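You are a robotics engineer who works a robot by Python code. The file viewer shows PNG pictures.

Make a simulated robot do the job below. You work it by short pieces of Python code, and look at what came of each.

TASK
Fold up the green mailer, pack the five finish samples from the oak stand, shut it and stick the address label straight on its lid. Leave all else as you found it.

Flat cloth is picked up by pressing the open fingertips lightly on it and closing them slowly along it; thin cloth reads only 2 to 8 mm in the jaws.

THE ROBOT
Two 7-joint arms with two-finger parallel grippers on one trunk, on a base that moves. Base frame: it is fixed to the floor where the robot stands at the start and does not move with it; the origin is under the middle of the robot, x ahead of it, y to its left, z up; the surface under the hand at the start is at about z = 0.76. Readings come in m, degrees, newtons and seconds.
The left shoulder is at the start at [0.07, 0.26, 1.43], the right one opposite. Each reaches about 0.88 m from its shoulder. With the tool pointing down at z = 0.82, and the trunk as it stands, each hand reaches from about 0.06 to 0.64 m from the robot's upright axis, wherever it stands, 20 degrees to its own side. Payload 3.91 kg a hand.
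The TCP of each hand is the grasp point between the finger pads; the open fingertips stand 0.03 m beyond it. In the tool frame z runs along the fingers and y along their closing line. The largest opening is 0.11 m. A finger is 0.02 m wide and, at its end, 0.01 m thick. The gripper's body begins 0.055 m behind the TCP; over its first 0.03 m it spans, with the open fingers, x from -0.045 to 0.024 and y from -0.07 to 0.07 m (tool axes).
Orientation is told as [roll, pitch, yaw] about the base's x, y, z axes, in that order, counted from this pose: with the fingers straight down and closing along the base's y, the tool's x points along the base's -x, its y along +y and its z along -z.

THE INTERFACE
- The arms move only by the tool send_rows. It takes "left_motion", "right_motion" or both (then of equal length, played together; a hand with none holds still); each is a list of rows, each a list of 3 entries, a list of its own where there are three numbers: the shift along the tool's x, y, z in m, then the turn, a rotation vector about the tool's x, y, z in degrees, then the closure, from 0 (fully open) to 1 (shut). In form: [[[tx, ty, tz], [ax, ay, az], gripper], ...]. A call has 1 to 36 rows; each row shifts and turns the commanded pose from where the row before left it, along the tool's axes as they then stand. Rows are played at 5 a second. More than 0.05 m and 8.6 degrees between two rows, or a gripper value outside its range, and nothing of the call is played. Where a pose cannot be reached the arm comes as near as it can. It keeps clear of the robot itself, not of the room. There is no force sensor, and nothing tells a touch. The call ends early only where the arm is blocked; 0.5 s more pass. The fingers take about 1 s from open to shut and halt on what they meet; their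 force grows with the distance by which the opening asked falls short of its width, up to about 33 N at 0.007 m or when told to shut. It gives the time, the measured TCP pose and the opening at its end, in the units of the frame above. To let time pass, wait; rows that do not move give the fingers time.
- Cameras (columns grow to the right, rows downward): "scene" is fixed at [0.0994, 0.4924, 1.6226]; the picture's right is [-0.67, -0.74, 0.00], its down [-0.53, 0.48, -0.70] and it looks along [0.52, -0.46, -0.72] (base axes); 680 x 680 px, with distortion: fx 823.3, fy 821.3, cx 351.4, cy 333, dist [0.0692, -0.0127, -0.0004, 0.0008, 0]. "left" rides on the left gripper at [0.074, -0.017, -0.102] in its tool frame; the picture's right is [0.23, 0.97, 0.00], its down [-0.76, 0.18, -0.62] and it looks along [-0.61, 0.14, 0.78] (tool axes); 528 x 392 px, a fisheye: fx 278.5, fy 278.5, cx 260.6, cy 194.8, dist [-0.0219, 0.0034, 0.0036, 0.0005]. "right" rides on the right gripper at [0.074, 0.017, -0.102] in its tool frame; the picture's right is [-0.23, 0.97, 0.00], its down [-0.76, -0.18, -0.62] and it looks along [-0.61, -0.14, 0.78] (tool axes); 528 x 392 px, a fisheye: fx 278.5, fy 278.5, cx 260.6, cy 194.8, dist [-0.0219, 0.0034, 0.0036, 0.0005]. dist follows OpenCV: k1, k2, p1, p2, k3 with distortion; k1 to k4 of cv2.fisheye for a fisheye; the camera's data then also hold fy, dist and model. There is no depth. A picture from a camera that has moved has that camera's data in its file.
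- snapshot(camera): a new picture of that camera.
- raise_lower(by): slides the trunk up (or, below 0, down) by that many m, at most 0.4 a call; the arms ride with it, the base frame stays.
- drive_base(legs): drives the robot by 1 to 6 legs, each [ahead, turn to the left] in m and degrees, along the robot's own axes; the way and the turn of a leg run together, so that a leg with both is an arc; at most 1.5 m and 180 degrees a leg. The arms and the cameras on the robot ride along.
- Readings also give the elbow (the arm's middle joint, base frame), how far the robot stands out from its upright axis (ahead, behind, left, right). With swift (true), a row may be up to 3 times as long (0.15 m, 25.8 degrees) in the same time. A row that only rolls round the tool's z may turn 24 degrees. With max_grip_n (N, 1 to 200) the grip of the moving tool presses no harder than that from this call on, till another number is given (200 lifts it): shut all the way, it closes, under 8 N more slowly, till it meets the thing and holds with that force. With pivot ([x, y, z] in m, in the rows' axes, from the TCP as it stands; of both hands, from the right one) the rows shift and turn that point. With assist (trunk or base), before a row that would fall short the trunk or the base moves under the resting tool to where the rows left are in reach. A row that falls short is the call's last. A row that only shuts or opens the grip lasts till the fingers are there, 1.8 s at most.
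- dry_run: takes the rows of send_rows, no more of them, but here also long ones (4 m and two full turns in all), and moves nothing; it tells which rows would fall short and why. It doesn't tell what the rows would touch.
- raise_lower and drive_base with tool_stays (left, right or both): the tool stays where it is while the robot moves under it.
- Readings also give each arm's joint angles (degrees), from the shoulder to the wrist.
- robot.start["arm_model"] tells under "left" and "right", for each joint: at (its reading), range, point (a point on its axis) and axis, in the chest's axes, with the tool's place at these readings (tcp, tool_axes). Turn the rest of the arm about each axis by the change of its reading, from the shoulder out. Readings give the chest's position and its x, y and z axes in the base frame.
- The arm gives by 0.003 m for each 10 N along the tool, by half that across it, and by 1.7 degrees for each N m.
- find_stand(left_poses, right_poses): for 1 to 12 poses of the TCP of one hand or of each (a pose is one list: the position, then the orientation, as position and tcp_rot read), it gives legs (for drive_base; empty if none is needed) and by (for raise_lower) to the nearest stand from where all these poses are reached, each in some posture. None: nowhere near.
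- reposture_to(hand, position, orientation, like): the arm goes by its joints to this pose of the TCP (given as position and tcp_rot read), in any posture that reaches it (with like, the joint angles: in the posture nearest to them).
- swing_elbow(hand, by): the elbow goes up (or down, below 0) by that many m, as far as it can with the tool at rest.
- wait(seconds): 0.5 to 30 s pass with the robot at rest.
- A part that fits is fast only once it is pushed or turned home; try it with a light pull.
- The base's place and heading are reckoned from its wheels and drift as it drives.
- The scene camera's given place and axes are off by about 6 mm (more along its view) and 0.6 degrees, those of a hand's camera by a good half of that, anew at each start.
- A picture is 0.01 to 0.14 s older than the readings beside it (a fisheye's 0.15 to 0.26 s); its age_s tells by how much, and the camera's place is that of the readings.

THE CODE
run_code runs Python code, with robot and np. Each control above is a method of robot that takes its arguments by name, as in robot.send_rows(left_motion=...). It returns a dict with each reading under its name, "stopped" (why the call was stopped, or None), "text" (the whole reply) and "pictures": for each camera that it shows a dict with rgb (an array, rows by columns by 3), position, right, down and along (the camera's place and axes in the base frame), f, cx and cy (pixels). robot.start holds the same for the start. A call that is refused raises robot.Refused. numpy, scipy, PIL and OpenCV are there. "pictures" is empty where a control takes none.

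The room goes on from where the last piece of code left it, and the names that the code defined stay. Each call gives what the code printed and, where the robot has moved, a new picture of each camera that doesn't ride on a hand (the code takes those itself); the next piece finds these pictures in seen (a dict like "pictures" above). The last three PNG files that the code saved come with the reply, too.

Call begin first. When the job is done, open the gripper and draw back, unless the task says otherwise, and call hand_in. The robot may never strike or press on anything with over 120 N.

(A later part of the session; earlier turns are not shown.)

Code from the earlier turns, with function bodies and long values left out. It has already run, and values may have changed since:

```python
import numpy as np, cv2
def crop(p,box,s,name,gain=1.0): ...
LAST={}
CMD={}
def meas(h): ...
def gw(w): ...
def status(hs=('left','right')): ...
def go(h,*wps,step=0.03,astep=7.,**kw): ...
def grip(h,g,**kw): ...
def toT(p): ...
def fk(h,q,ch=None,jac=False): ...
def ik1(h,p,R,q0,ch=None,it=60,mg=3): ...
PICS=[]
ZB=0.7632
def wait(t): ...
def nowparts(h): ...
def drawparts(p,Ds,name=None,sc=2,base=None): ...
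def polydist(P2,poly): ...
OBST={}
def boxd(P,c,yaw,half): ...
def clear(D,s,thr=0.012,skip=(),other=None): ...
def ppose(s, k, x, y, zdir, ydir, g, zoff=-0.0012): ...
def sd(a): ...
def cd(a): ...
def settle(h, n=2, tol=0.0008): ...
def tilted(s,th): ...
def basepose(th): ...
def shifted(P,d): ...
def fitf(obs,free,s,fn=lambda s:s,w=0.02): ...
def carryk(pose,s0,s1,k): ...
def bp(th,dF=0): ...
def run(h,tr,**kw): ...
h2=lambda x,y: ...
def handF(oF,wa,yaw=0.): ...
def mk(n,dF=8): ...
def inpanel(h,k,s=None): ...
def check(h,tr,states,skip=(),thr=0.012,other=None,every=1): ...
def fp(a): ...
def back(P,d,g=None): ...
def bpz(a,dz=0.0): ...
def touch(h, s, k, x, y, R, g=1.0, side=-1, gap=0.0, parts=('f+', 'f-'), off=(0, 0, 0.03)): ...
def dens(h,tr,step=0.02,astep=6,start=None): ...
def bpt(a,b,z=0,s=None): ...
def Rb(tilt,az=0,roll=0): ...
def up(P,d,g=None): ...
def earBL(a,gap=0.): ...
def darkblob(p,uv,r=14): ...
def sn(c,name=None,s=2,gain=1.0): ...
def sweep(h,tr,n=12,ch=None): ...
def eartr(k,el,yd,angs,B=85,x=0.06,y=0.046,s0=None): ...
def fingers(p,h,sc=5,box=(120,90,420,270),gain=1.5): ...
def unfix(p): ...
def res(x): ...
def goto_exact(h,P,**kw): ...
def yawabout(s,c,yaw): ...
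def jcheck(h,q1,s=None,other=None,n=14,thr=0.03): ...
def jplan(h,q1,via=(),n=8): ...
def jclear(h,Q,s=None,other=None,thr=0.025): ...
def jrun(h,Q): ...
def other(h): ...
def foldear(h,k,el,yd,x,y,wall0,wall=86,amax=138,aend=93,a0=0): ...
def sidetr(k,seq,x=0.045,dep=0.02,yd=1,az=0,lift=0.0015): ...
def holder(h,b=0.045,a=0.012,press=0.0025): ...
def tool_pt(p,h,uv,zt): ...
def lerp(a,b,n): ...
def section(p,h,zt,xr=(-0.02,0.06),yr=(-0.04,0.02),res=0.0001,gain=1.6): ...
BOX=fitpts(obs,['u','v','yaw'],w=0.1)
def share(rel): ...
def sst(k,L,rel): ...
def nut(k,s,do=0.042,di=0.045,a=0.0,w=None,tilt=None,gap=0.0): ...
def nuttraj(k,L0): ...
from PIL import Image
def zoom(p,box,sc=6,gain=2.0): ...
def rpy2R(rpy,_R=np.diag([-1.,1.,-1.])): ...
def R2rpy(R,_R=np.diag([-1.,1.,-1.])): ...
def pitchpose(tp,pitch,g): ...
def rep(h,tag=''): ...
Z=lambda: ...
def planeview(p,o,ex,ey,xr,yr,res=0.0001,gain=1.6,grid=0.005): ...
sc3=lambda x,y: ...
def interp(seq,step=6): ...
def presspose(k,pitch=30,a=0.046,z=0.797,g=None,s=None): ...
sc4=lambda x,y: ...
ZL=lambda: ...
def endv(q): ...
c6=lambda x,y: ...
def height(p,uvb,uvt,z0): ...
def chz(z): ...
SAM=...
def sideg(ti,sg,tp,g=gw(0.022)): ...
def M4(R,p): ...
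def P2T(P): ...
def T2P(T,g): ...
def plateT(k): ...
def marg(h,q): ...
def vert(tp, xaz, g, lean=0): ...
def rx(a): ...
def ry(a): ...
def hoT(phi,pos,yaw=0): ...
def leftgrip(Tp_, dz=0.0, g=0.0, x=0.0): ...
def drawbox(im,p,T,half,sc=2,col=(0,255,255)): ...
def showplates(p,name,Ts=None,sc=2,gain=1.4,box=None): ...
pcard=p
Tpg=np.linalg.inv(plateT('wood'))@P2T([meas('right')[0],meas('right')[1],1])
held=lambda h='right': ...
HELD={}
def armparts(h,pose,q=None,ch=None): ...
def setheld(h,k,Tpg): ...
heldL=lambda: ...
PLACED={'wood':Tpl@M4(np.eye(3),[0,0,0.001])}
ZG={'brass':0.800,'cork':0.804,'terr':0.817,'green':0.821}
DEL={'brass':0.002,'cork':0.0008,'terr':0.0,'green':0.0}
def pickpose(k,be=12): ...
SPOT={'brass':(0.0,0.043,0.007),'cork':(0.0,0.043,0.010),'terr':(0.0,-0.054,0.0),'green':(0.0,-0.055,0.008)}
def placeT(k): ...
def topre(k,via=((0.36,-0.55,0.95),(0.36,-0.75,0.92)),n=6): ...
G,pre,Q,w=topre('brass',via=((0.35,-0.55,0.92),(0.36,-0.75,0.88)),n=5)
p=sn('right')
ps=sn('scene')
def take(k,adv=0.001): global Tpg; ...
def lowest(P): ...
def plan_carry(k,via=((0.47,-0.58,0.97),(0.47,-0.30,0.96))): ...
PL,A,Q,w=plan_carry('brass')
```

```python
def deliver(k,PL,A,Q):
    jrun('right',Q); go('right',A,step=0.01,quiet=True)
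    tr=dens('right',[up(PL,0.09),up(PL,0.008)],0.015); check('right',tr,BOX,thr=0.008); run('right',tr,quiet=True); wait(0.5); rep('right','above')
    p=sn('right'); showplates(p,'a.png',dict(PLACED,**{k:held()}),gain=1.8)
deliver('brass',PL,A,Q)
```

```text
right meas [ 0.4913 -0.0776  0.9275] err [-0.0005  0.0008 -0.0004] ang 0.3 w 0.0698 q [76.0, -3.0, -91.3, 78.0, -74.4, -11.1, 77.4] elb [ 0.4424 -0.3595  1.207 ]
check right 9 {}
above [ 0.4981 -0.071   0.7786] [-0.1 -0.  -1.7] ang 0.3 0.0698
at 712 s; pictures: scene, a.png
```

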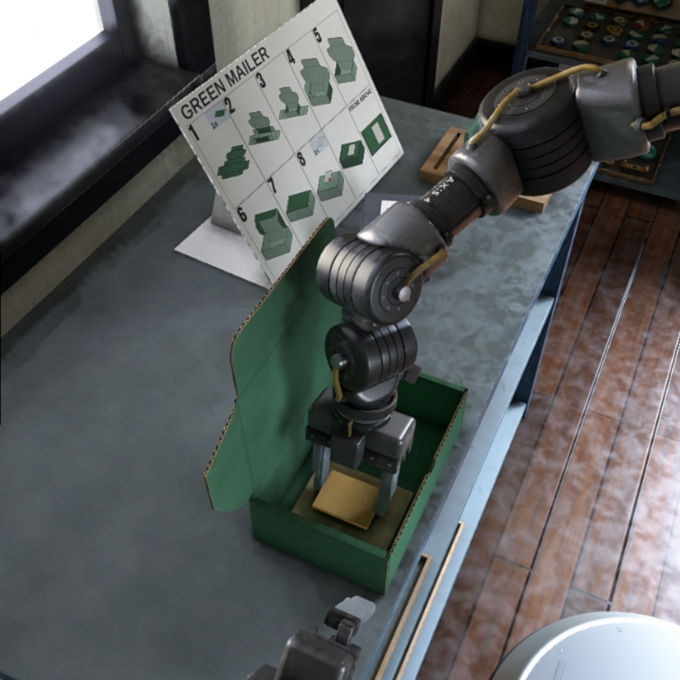

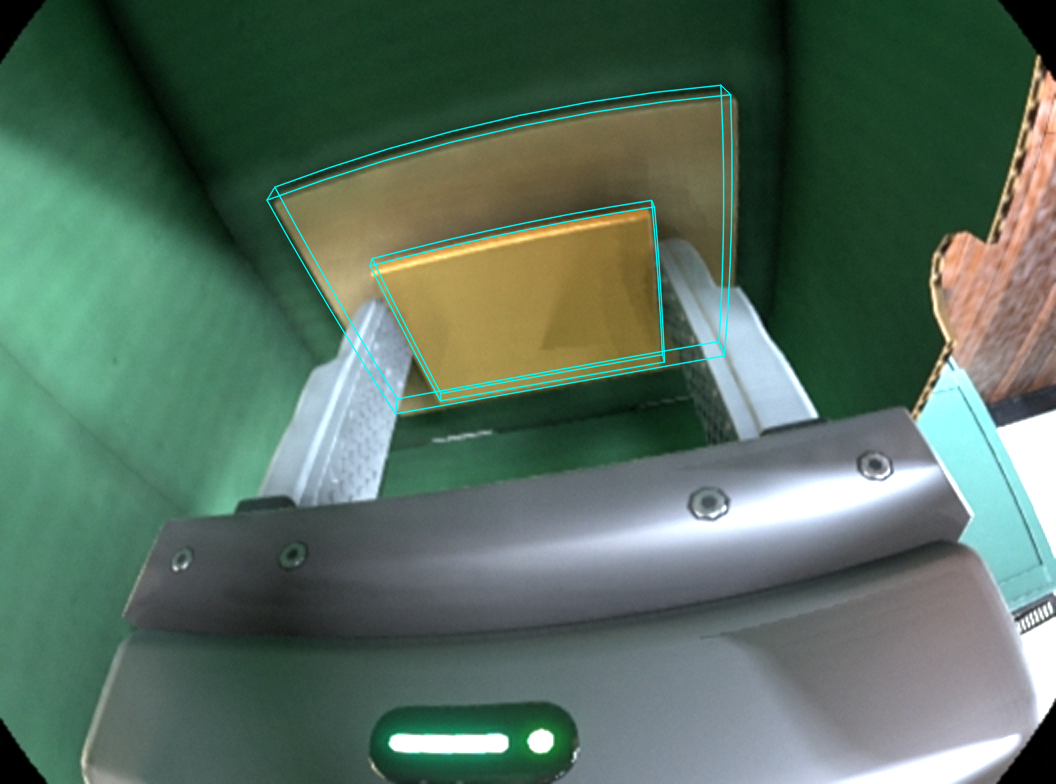

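```python
def release(k,PL,extra=0.0005):
    go('right',up(PL,-extra),step=0.003,quiet=True); wait(0.5); e=rep('right','down')
    PLACED[k]=placeT(k)
    go('right',up(CMD['right'],0.0005+max(0,e[2]-0.001)),quiet=True)
    grip('right',gw(SAM[k]['w']+0.012),quiet=True,max_grip_n=200); wait(0.6); HELD.pop('right')
    P=CMD['right']; tr=dens('right',[up(P,0.02),shifted(P,(-0.008,0,0.125))],0.015); run('right',tr,quiet=True); wait(0.5)
    p=sn('right'); showplates(p,'a.png',PLACED,gain=1.8)
release('brass',PL)
```

```text
down [ 0.4967 -0.0703  0.7723] [-1.6  0.7  0.6] ang 0.1 0.0698
at 719 s; pictures: scene, a.png
```

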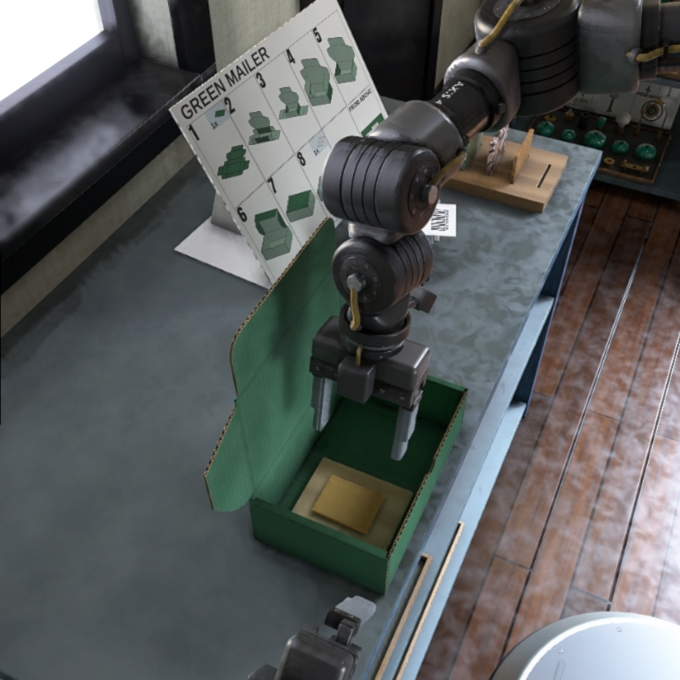

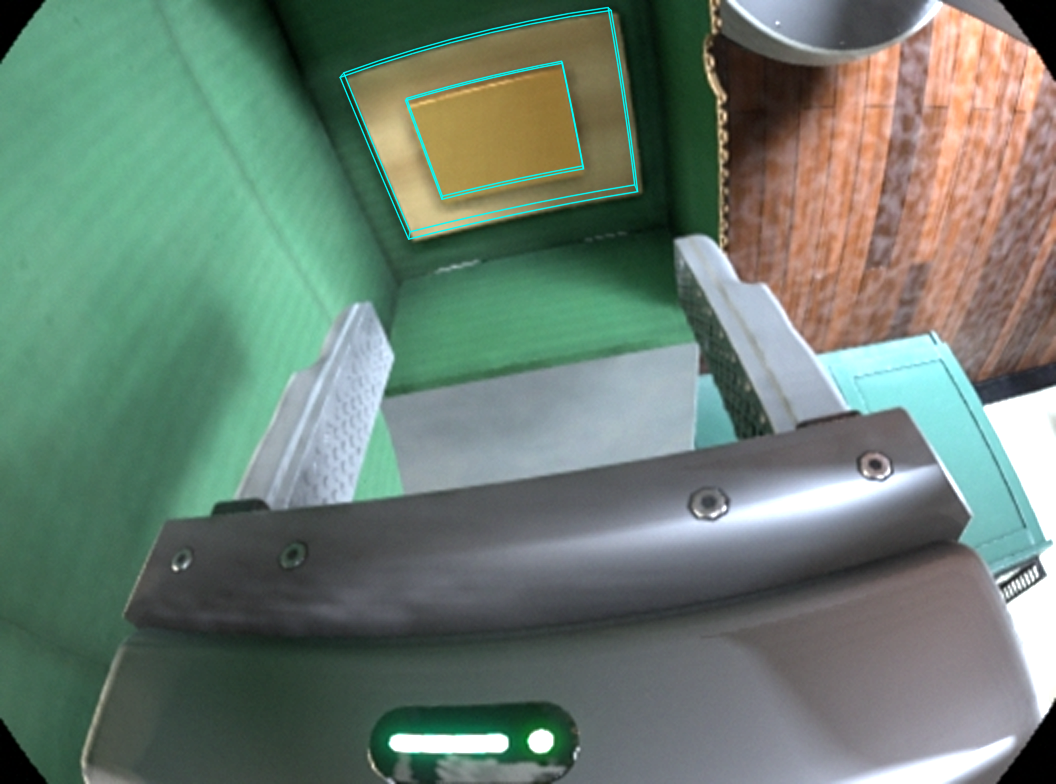

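```python
SAM['brass']['t']=0.004; SPOT['cork']=(0.0,0.043,0.011)
FFLOOR={'cork':0.007,'terr':0.0,'green':0.0}
def plan_carry(k,via=((0.47,-0.58,0.97),(0.47,-0.30,0.96))):
    PL=T2P(placeT(k)@Tpg,1); D=armparts('right',PL)
    PL=up(PL,max(ZB+SPOT[k][2]-D['load'][:,2].min(), ZB+FFLOOR[k]-min(D['f+'][:,2].min(),D['f-'][:,2].min())))
    A=shifted(PL,(-0.008,0,0.125))
    q1,o=ik1('right',A[0],A[1],[72,0,-95,78,-68,-11,72]); assert o
    Q=jplan('right',q1,via=via,n=8); w=jclear('right',Q,other=other('right'),thr=0.02)
    return PL,A,Q,w
def goto_pick(k):
    G=pickpose(k); pre=up(back(G,0.05),0.02)
    q1,o=ik1('right',pre[0],pre[1],[-10,55,-30,65,28,25,-114]); assert o
    Q=jplan('right',q1,via=((0.45,-0.30,0.96),(0.43,-0.58,0.96),(0.41,-0.77,0.92)),n=8); w=jclear('right',Q,other=other('right'),thr=0.018)
    if w: raise RuntimeError('clearance')
    jrun('right',Q); go('right',pre,step=0.01,quiet=True); wait(0.5)
    tr=dens('right',[back(G,0.025),G],0.008); check('right',tr,BOX,thr=0.008); run('right',tr,quiet=True); settle('right'); rep('right')
    p=sn('right'); showplates(p,'b.png',{k:plateT(k)},sc=3,box=(110,20,420,280))
goto_pick('cork')
```

```text
jclear {}
right meas [ 0.4355 -0.7928  0.8395] err [-0.0006 -0.      0.0005] ang 0.2 w 0.0814 q [-15.2, 57.9, -27.5, 68.6, 32.1, 20.5, -111.2] elb [ 0.0424 -0.7188  1.086 ]
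check right 9 {}
right left over [-2.  -0.4  0.4]
 [ 0.5108 -0.7928  0.8043] [-1.6 -0.2  0.3] ang 0.2 0.1101
at 735 s; pictures: scene, b.png
```

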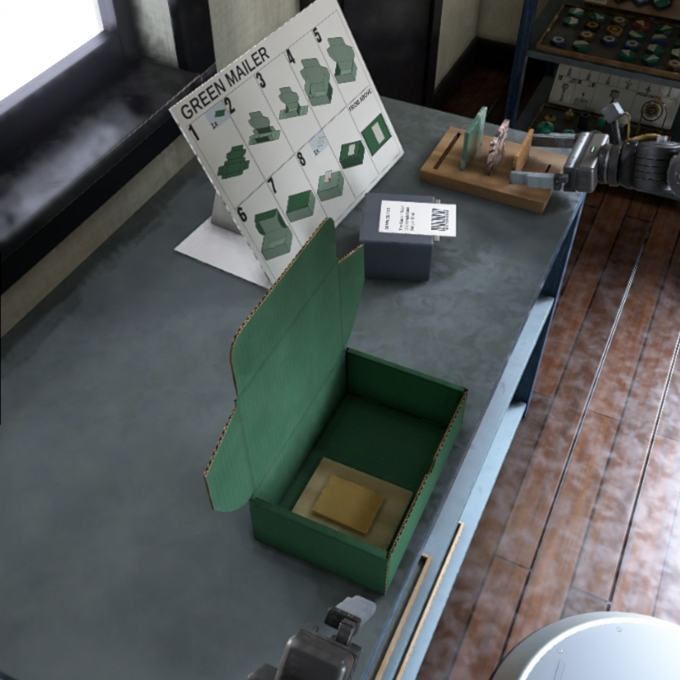

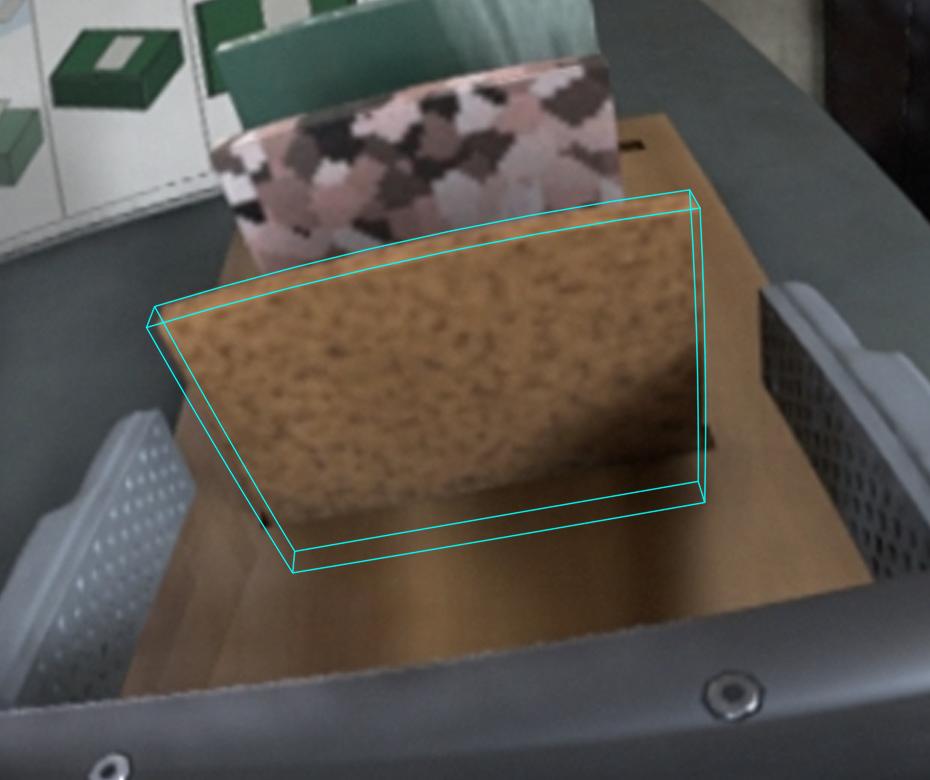

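```python
SAM['cork'].update(u=0.510,top=0.834)
take('cork',adv=0.0035)
run('right',dens('right',[shifted(CMD['right'],(-0.02,0.02,0.10))],0.025),quiet=True)
PL,A,Q,w=plan_carry('cork')
import shutil; shutil.copy('a.png','b.png')
if not w: deliver('cork',PL,A,Q)
```

```text
grip [ 0.5133 -0.7927  0.8036] [-2.7 -0.  -0.4] ang 0.2 0.089
lift [ 0.5173 -0.7929  0.8325] [ 1.4 -0.2  0.5] ang 0.2 0.089
jclear {}
right meas [ 0.4891 -0.0791  0.9288] err [ 0.0002 -0.0006  0.0003] ang 0.2 w 0.089 q [76.0, -2.8, -91.0, 79.2, -74.8, -11.8, 78.3] elb [ 0.4416 -0.3617  1.2071]
check right 9 {}
above [ 0.4971 -0.0732  0.7809] [ 0.2 -1.6 -1.1] ang 0.2 0.089
at 754 s; pictures: scene, b.png, a.png
```

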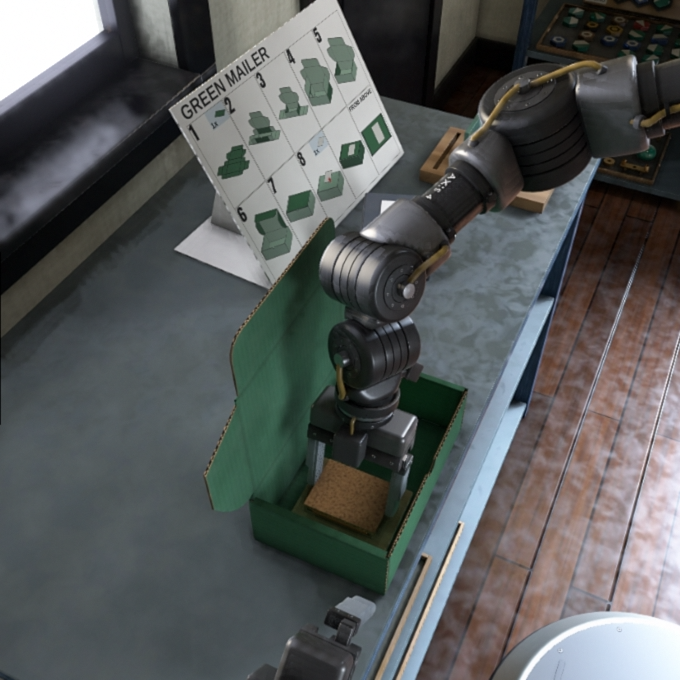

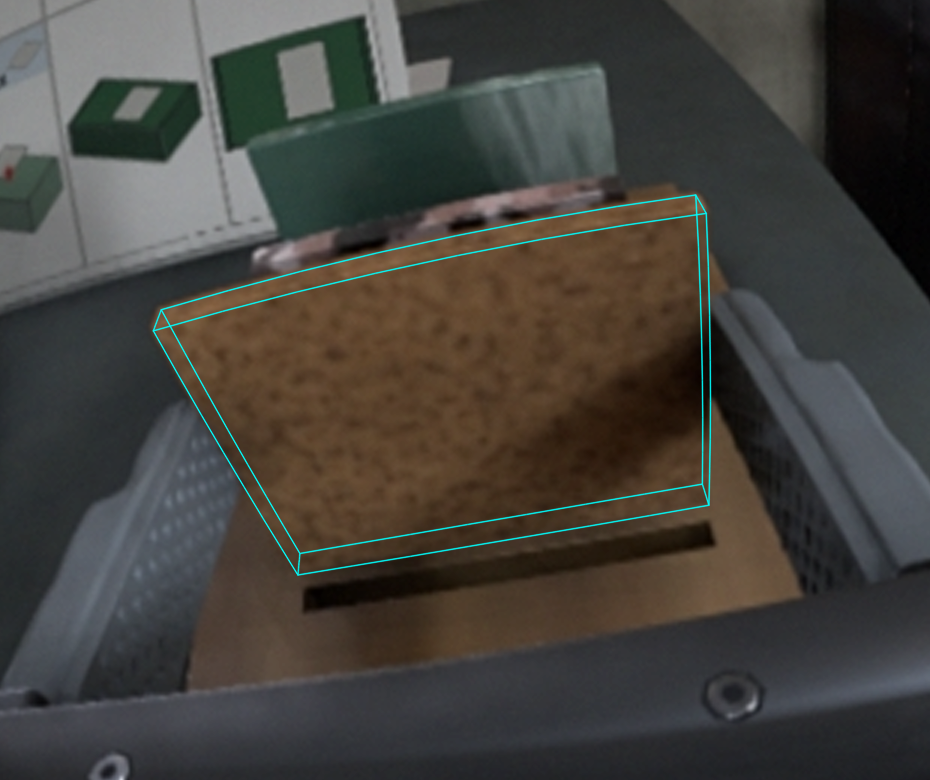

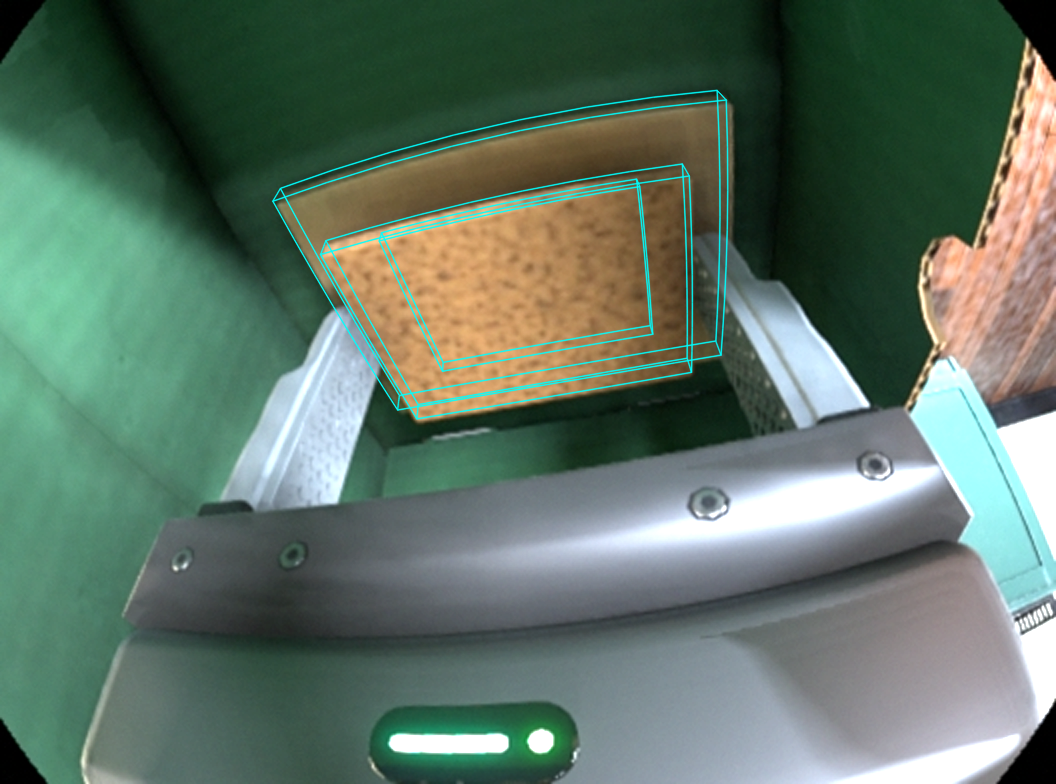

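```python
release('cork',PL)
ZG.update(terr=0.814,green=0.816); DEL.update(terr=0.002,green=0.002)
goto_pick('terr')
```

```text
down [ 0.4973 -0.0711  0.7746] [0.3 0.5 1.1] ang 0.3 0.089
jclear {}
right meas [ 0.4828 -0.792   0.8486] err [0.0012 0.0004 0.0002] ang 0.2 w 0.1021 q [-7.1, 57.7, -29.8, 66.6, 26.8, 18.8, -111.9] elb [ 0.0765 -0.7182  1.0827]
check right 9 {('body', 'stand'): (7, 8)}
right left over [-0.1  0.1  0.4]
 [ 0.5594 -0.7921  0.8143] [ 0.4  1.2 -0.2] ang 0.2 0.1021
at 776 s; pictures: scene, a.png, b.png
```

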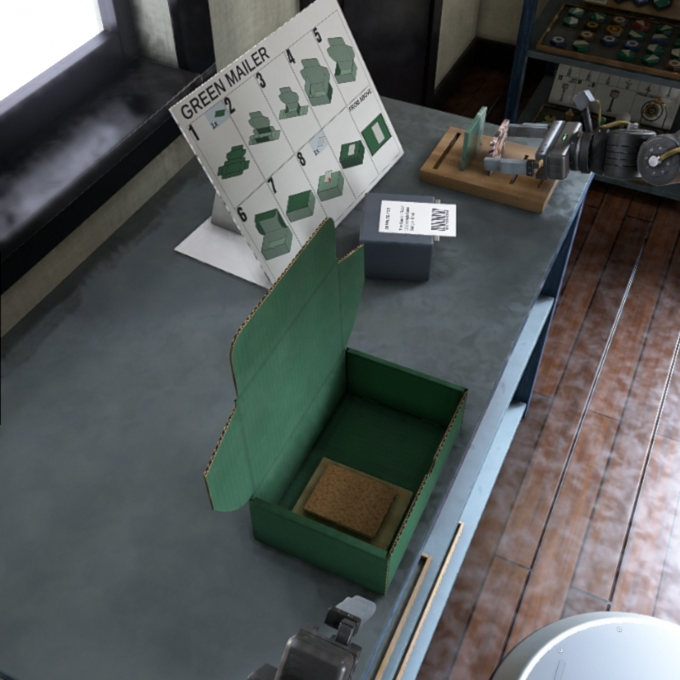

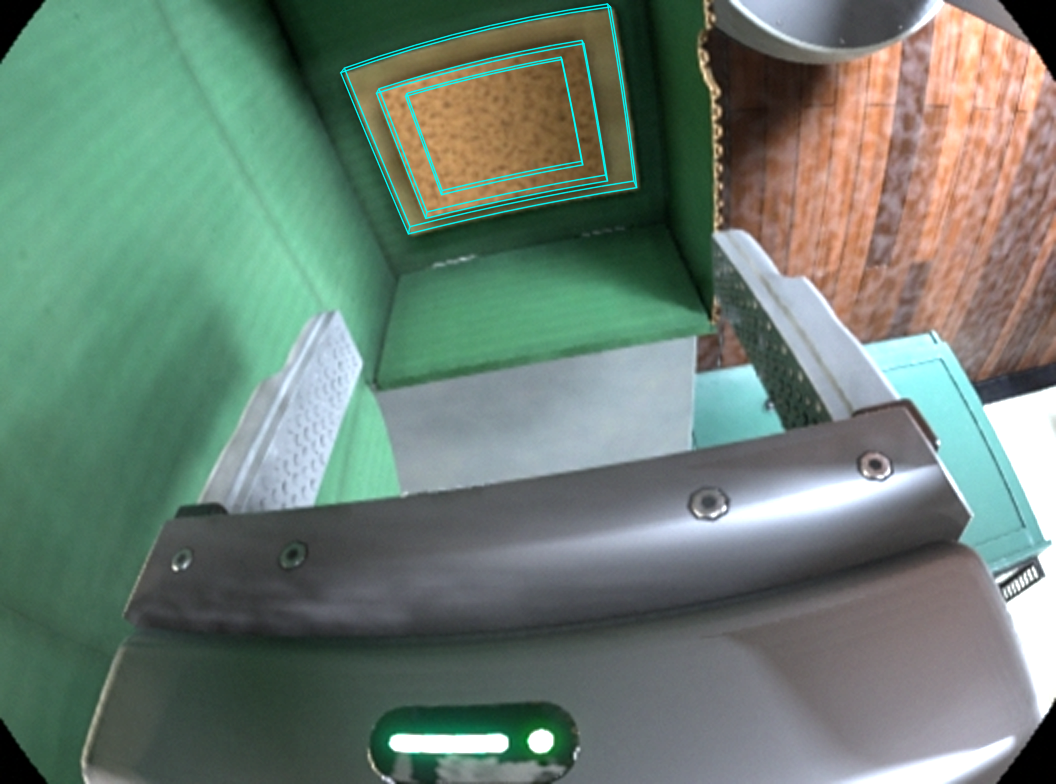

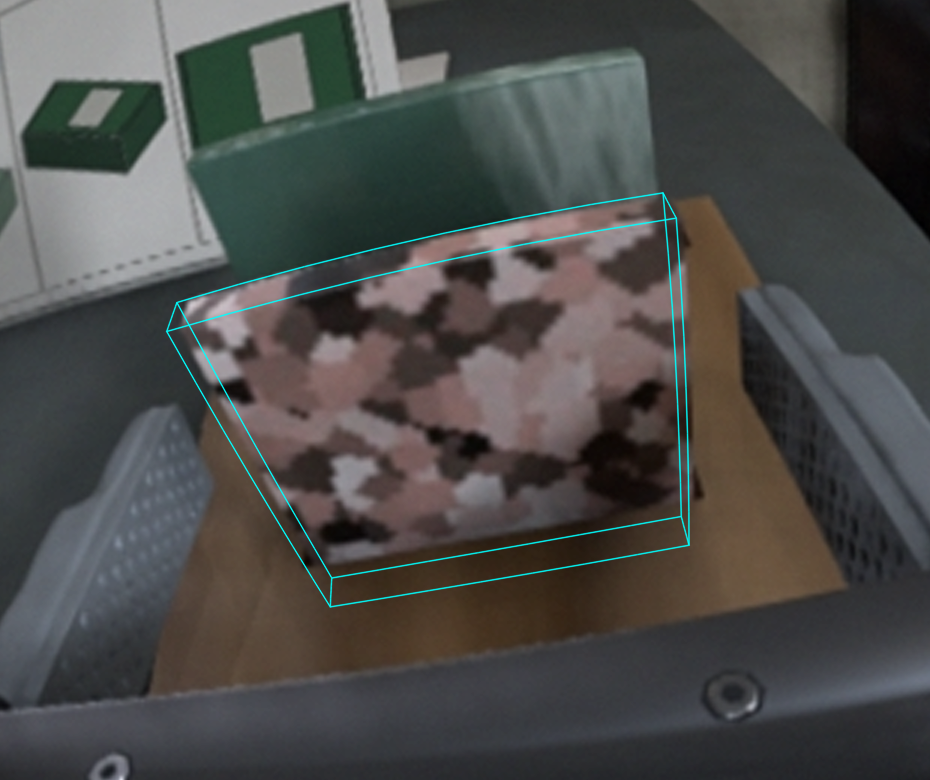

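```python
def take(k,adv=0.001):
    global Tpg
    if adv: go('right',shifted(CMD['right'],(adv,0,0)),quiet=True)
    grip('right',gw(SAM[k]['w']+0.006),quiet=True); grip('right',1.0,quiet=True,max_grip_n=20); wait(0.5); grip('right',1.0,quiet=True,max_grip_n=200); wait(0.5); rep('right','grip')
    if abs(LAST['right_gripper_width']-SAM[k]['w'])>0.006: raise RuntimeError('width')
    Tpg=np.linalg.inv(plateT(k))@P2T([*meas('right'),1]); OBST.pop(k,None); setheld('right',k,Tpg)
    run('right',dens('right',[up(CMD['right'],0.028)],0.005),quiet=True); wait(0.5); rep('right','lift')
    p=sn('right'); showplates(p,'b.png',{k:held()},sc=3,box=(110,20,420,280))
SAM['terr'].update(u=0.554,top=0.844)
take('terr',adv=0)
```

```text
grip [ 0.5588 -0.7935  0.8142] [-0.1 -0.1 -0.2] ang 0.4 0.0795
lift [ 0.5581 -0.7921  0.8428] [-0.9  1.3  0.4] ang 0.4 0.0795
at 782 s; pictures: scene, b.png
```

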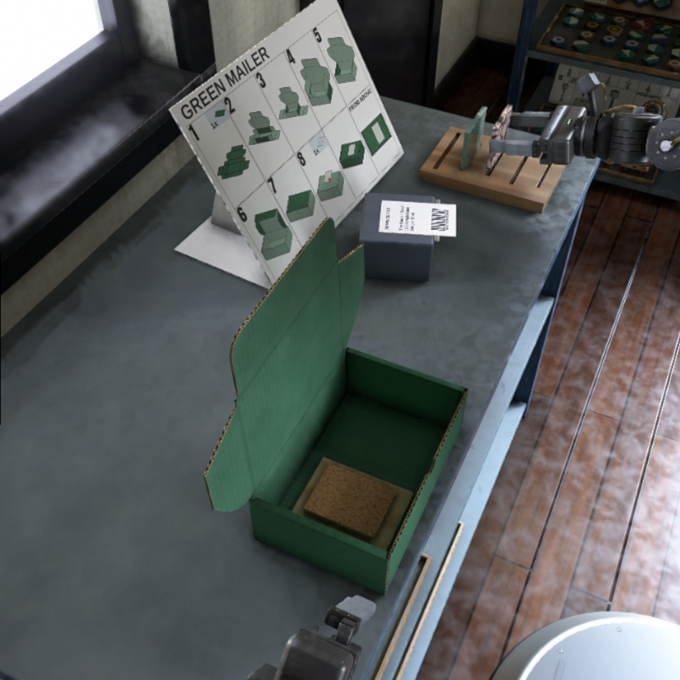

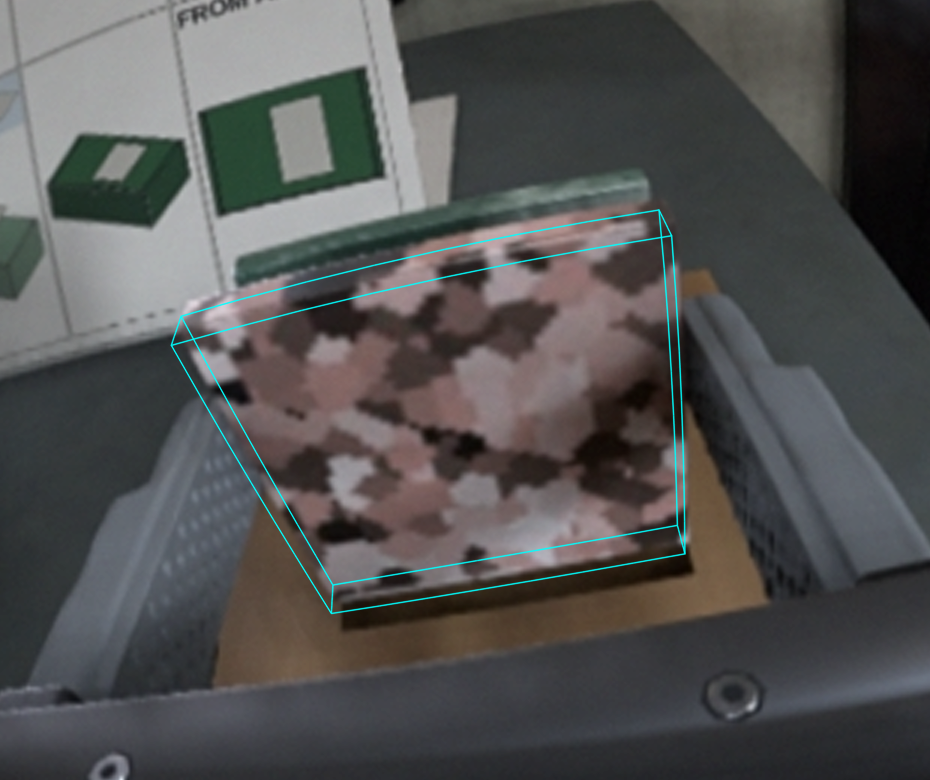

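```python
run('right',dens('right',[shifted(CMD['right'],(-0.05,0.02,0.10))],0.02),quiet=True)
PL,A,Q,w=plan_carry('terr',via=((0.47,-0.58,0.97),(0.47,-0.35,0.96)))
if not w: deliver('terr',PL,A,Q)
```

```text
jclear {}
right meas [ 0.4888 -0.18    0.9194] err [ 0.      0.0002 -0.0003] ang 0.4 w 0.0795 q [77.0, 12.7, -94.5, 93.9, -71.0, -10.9, 78.1] elb [ 0.4418 -0.4626  1.2134]
check right 9 {}
above [ 0.4968 -0.1733  0.7728] [ 1.   0.8 -0.6] ang 0.2 0.0795
at 796 s; pictures: scene, a.png
```

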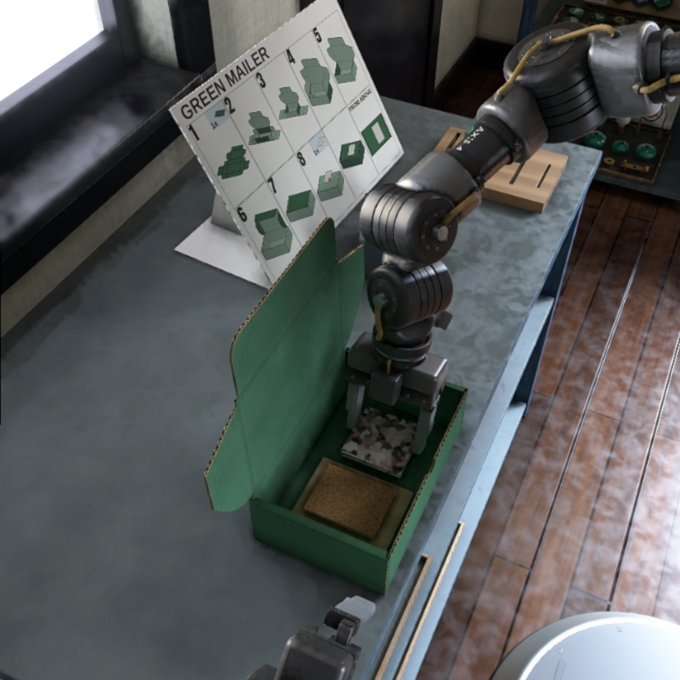

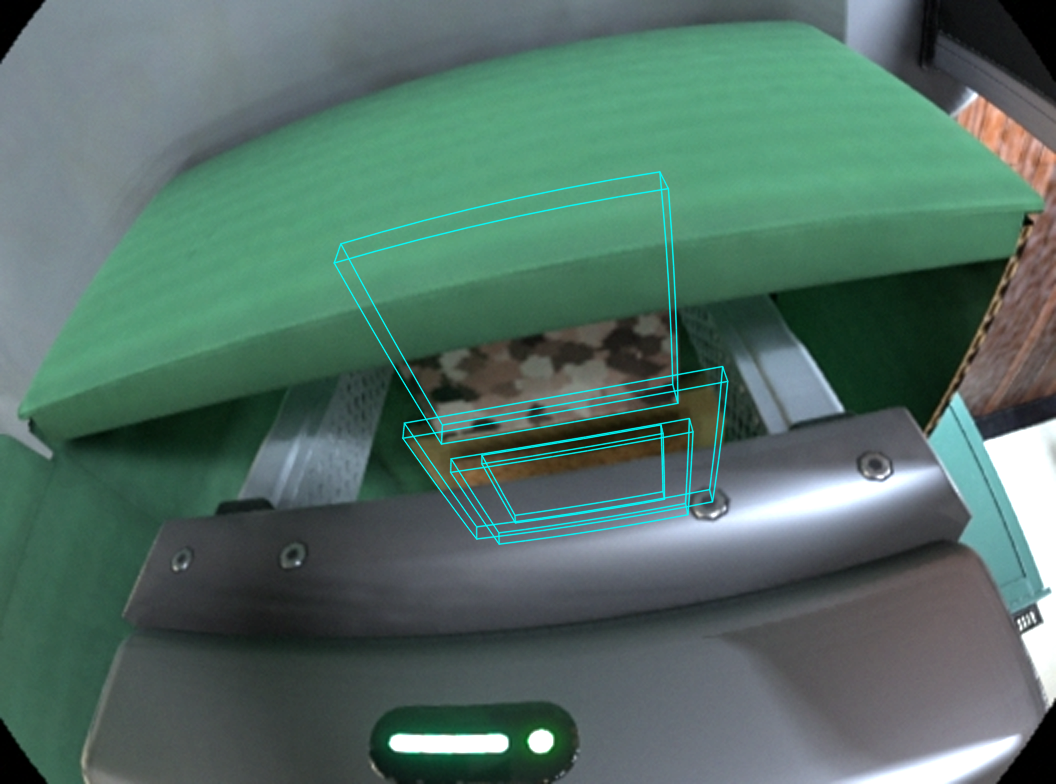

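```python
release('terr',PL)
SAM['green'].update(u=0.598,top=0.854)
goto_pick('green')
```

```text
down [ 0.4957 -0.1743  0.766 ] [-0.1 -0.2  1.1] ang 0.2 0.0795
jclear {}
jrun None [  0.  90. -46.  90.  -3.  30. -66.] [21.8, 90.4, -67.8, 89.7, -3.0, 29.8, -66.5]
Traceback (most recent call last):
  File "code184", line 3, in <module>
    goto_pick('green')
    ~~~~~~~~~^^^^^^^^^
  File "code179", line 15, in goto_pick
    jrun('right',Q); go('right',pre,step=0.01,quiet=True); wait(0.5)
    ~~~~^^^^^^^^^^^
RuntimeError: jrun
at 811 s; pictures: scene, a.png
```

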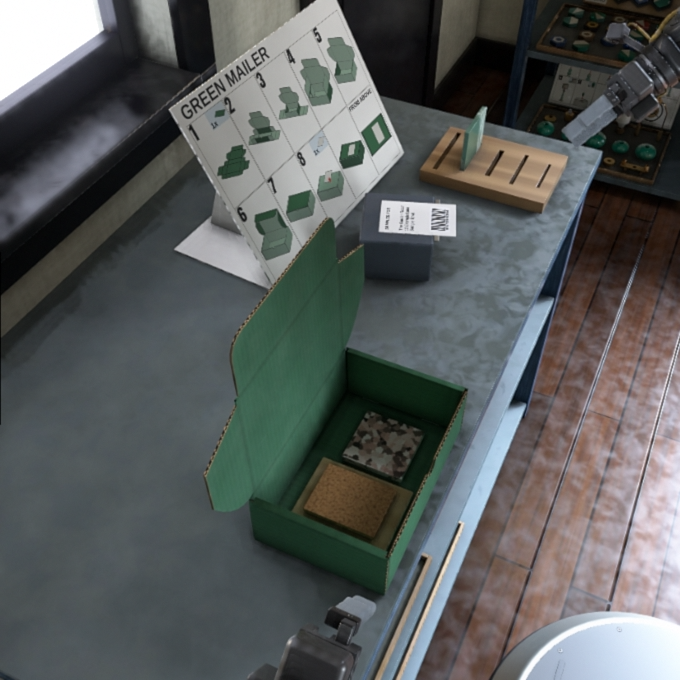

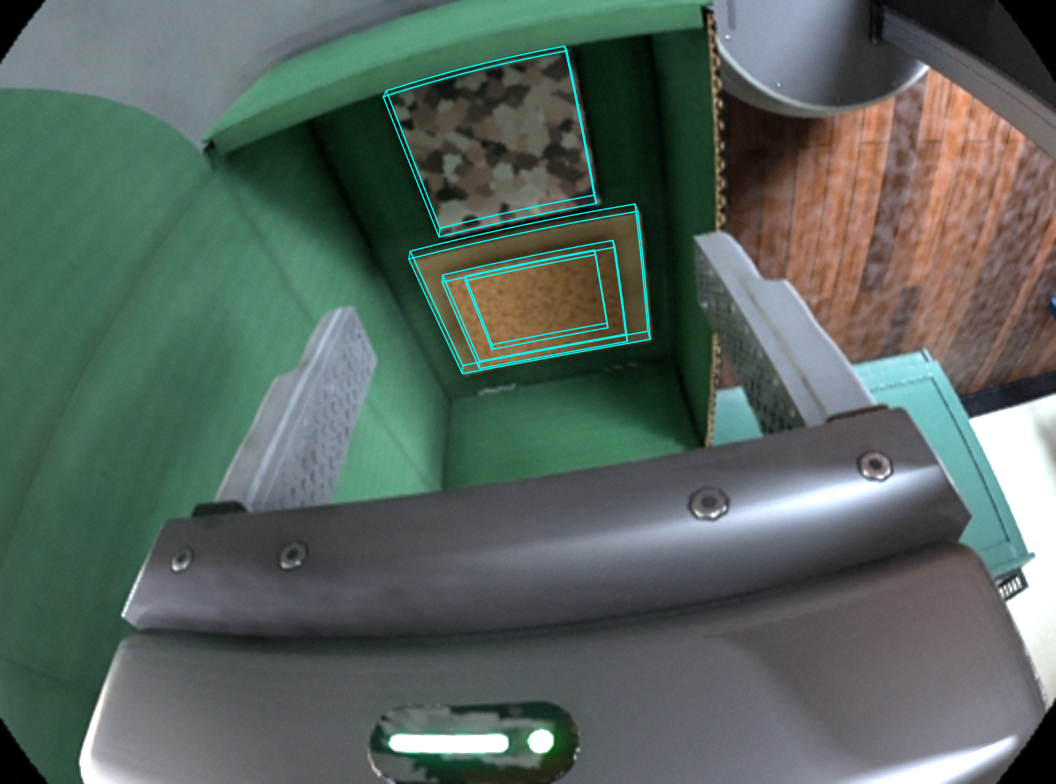

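```python
k='green'; G=pickpose(k); pre=up(back(G,0.05),0.02)
q1,o=ik1('right',pre[0],pre[1],[5,55,-35,60,22,22,-114]); assert o
Q=jplan('right',q1,via=((0.45,-0.77,0.92),),n=4); w=jclear('right',Q,other=other('right'),thr=0.018)
assert not w
jrun('right',Q); go('right',pre,step=0.01,quiet=True); grip('right',G[2],quiet=True); wait(0.5)
tr=dens('right',[back(G,0.025),G],0.008); check('right',tr,BOX,thr=0.008); run('right',tr,quiet=True); settle('right'); rep('right')
p=sn('right'); showplates(p,'b.png',{k:plateT(k)},sc=3,box=(110,20,420,280))
```

```text
jclear {}
right meas [ 0.5251 -0.7922  0.8526] err [ 0.0004 -0.0001  0.    ] ang 0.3 w 0.0924 q [2.7, 56.5, -35.7, 61.6, 24.5, 18.5, -111.4] elb [ 0.1059 -0.7141  1.0727]
check right 9 {}
right left over [-0.1 -1.4 -0.8]
 [ 0.6037 -0.7941  0.8152] [0.3 0.9 0.1] ang 0.3 0.1102
at 820 s; pictures: scene, b.png
```

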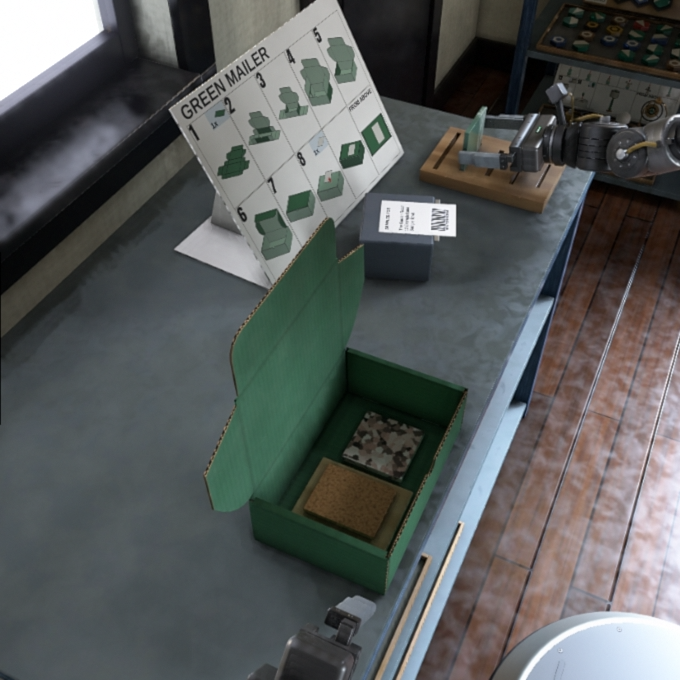

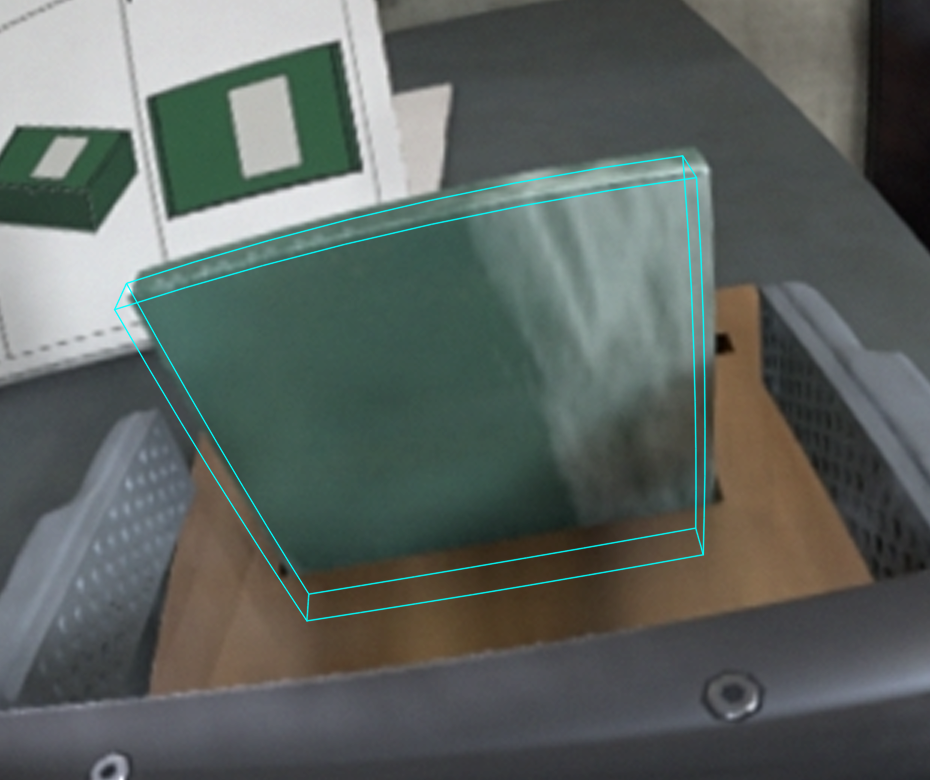

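```python
pcard2=p
SAM['green'].update(u=0.599,v=-0.794)
take('green',adv=0.0015)
pcard3=PICS[-1]
```

```text
grip [ 0.6054 -0.7931  0.8173] [0.5 1.8 2.1] ang 0.2 0.0893
lift [ 0.605  -0.7949  0.8437] [0.2 0.  0.7] ang 0.2 0.0893
at 826 s; pictures: scene, b.png
```

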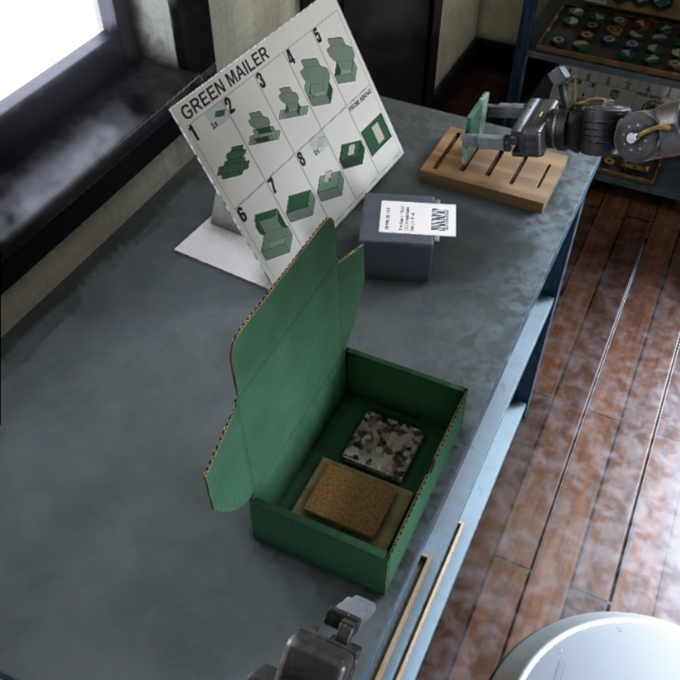

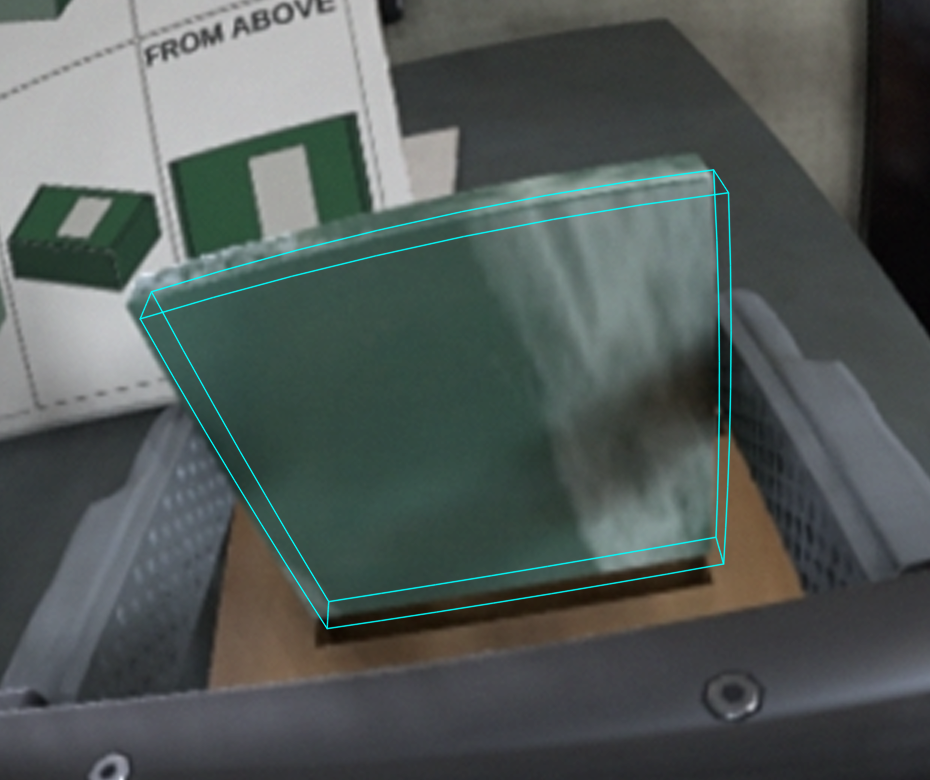

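```python
SPOT['green']=(0.0,-0.052,0.009)
run('right',dens('right',[shifted(CMD['right'],(-0.07,0.02,0.09))],0.02),quiet=True)
PL,A,Q,w=plan_carry('green',via=((0.48,-0.58,0.965),(0.47,-0.35,0.96)))
print([round(q[1]) for q in Q])
if not w: deliver('green',PL,A,Q)
```

```text
jclear {}
[79, 82, 80, 73, 62, 47, 29, 12]
right meas [ 0.4895 -0.1777  0.9252] err [ 0.0008  0.0002 -0.0003] ang 0.3 w 0.0893 q [75.5, 12.0, -90.6, 93.2, -75.2, -11.8, 77.6] elb [ 0.44  -0.458  1.208]
check right 9 {}
above [ 0.4998 -0.1713  0.7763] [ 2.1 -1.1 -1.3] ang 0.3 0.0893
at 841 s; pictures: scene, a.png
```

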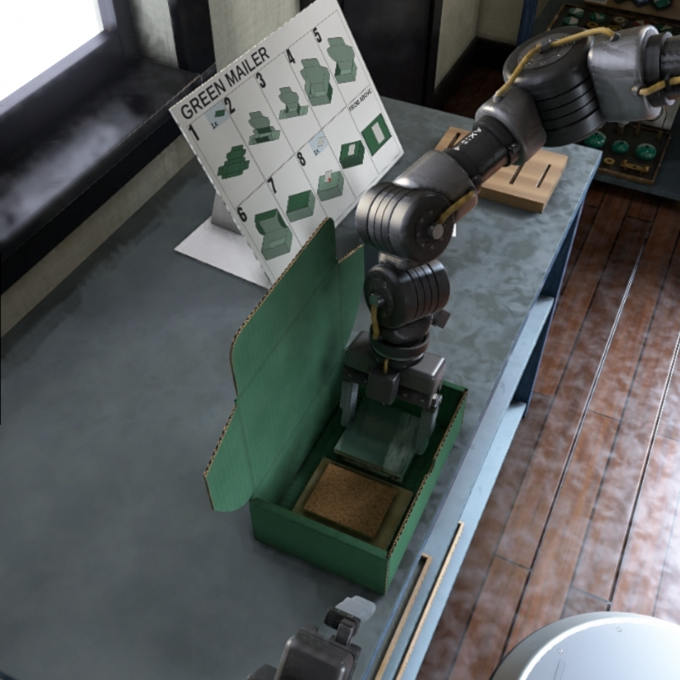

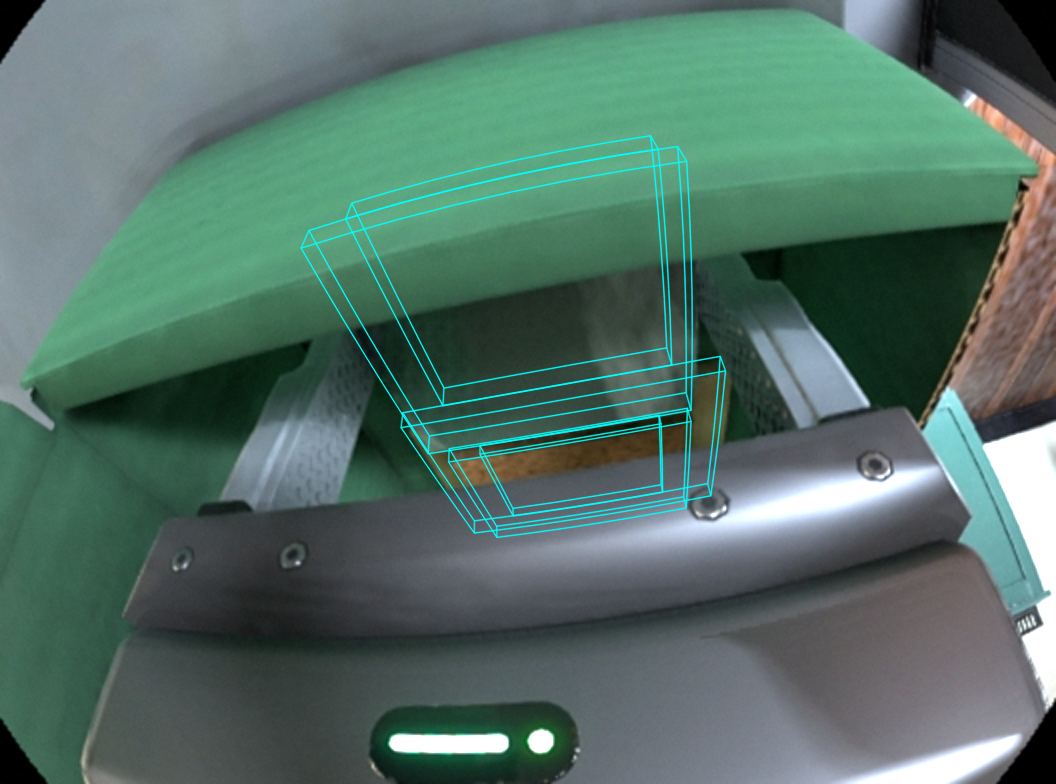

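```python
release('green',PL)
# card plane from three measured points
A_=np.array([0.7468,-0.3687,0.7705]); B_=np.array([0.9086,-0.3687,1.0244]); C_=np.array([0.713,-0.779,0.7705])
ex=(C_-A_)/np.linalg.norm(C_-A_); ey=(B_-A_); ey-=ex*(ey@ex); ey/=np.linalg.norm(ey)
Image.fromarray(np.hstack([planeview(q,A_,ex,ey,(0.22,0.42),(0.0,0.15),0.00035,gain=1.2,grid=0) for q in (pcard2,pcard)])).save('b.png')
```

```text
down [ 0.4971 -0.1692  0.7697] [-0.9  1.1  0.6] ang 0.2 0.0893
at 847 s; pictures: scene, a.png, b.png
```

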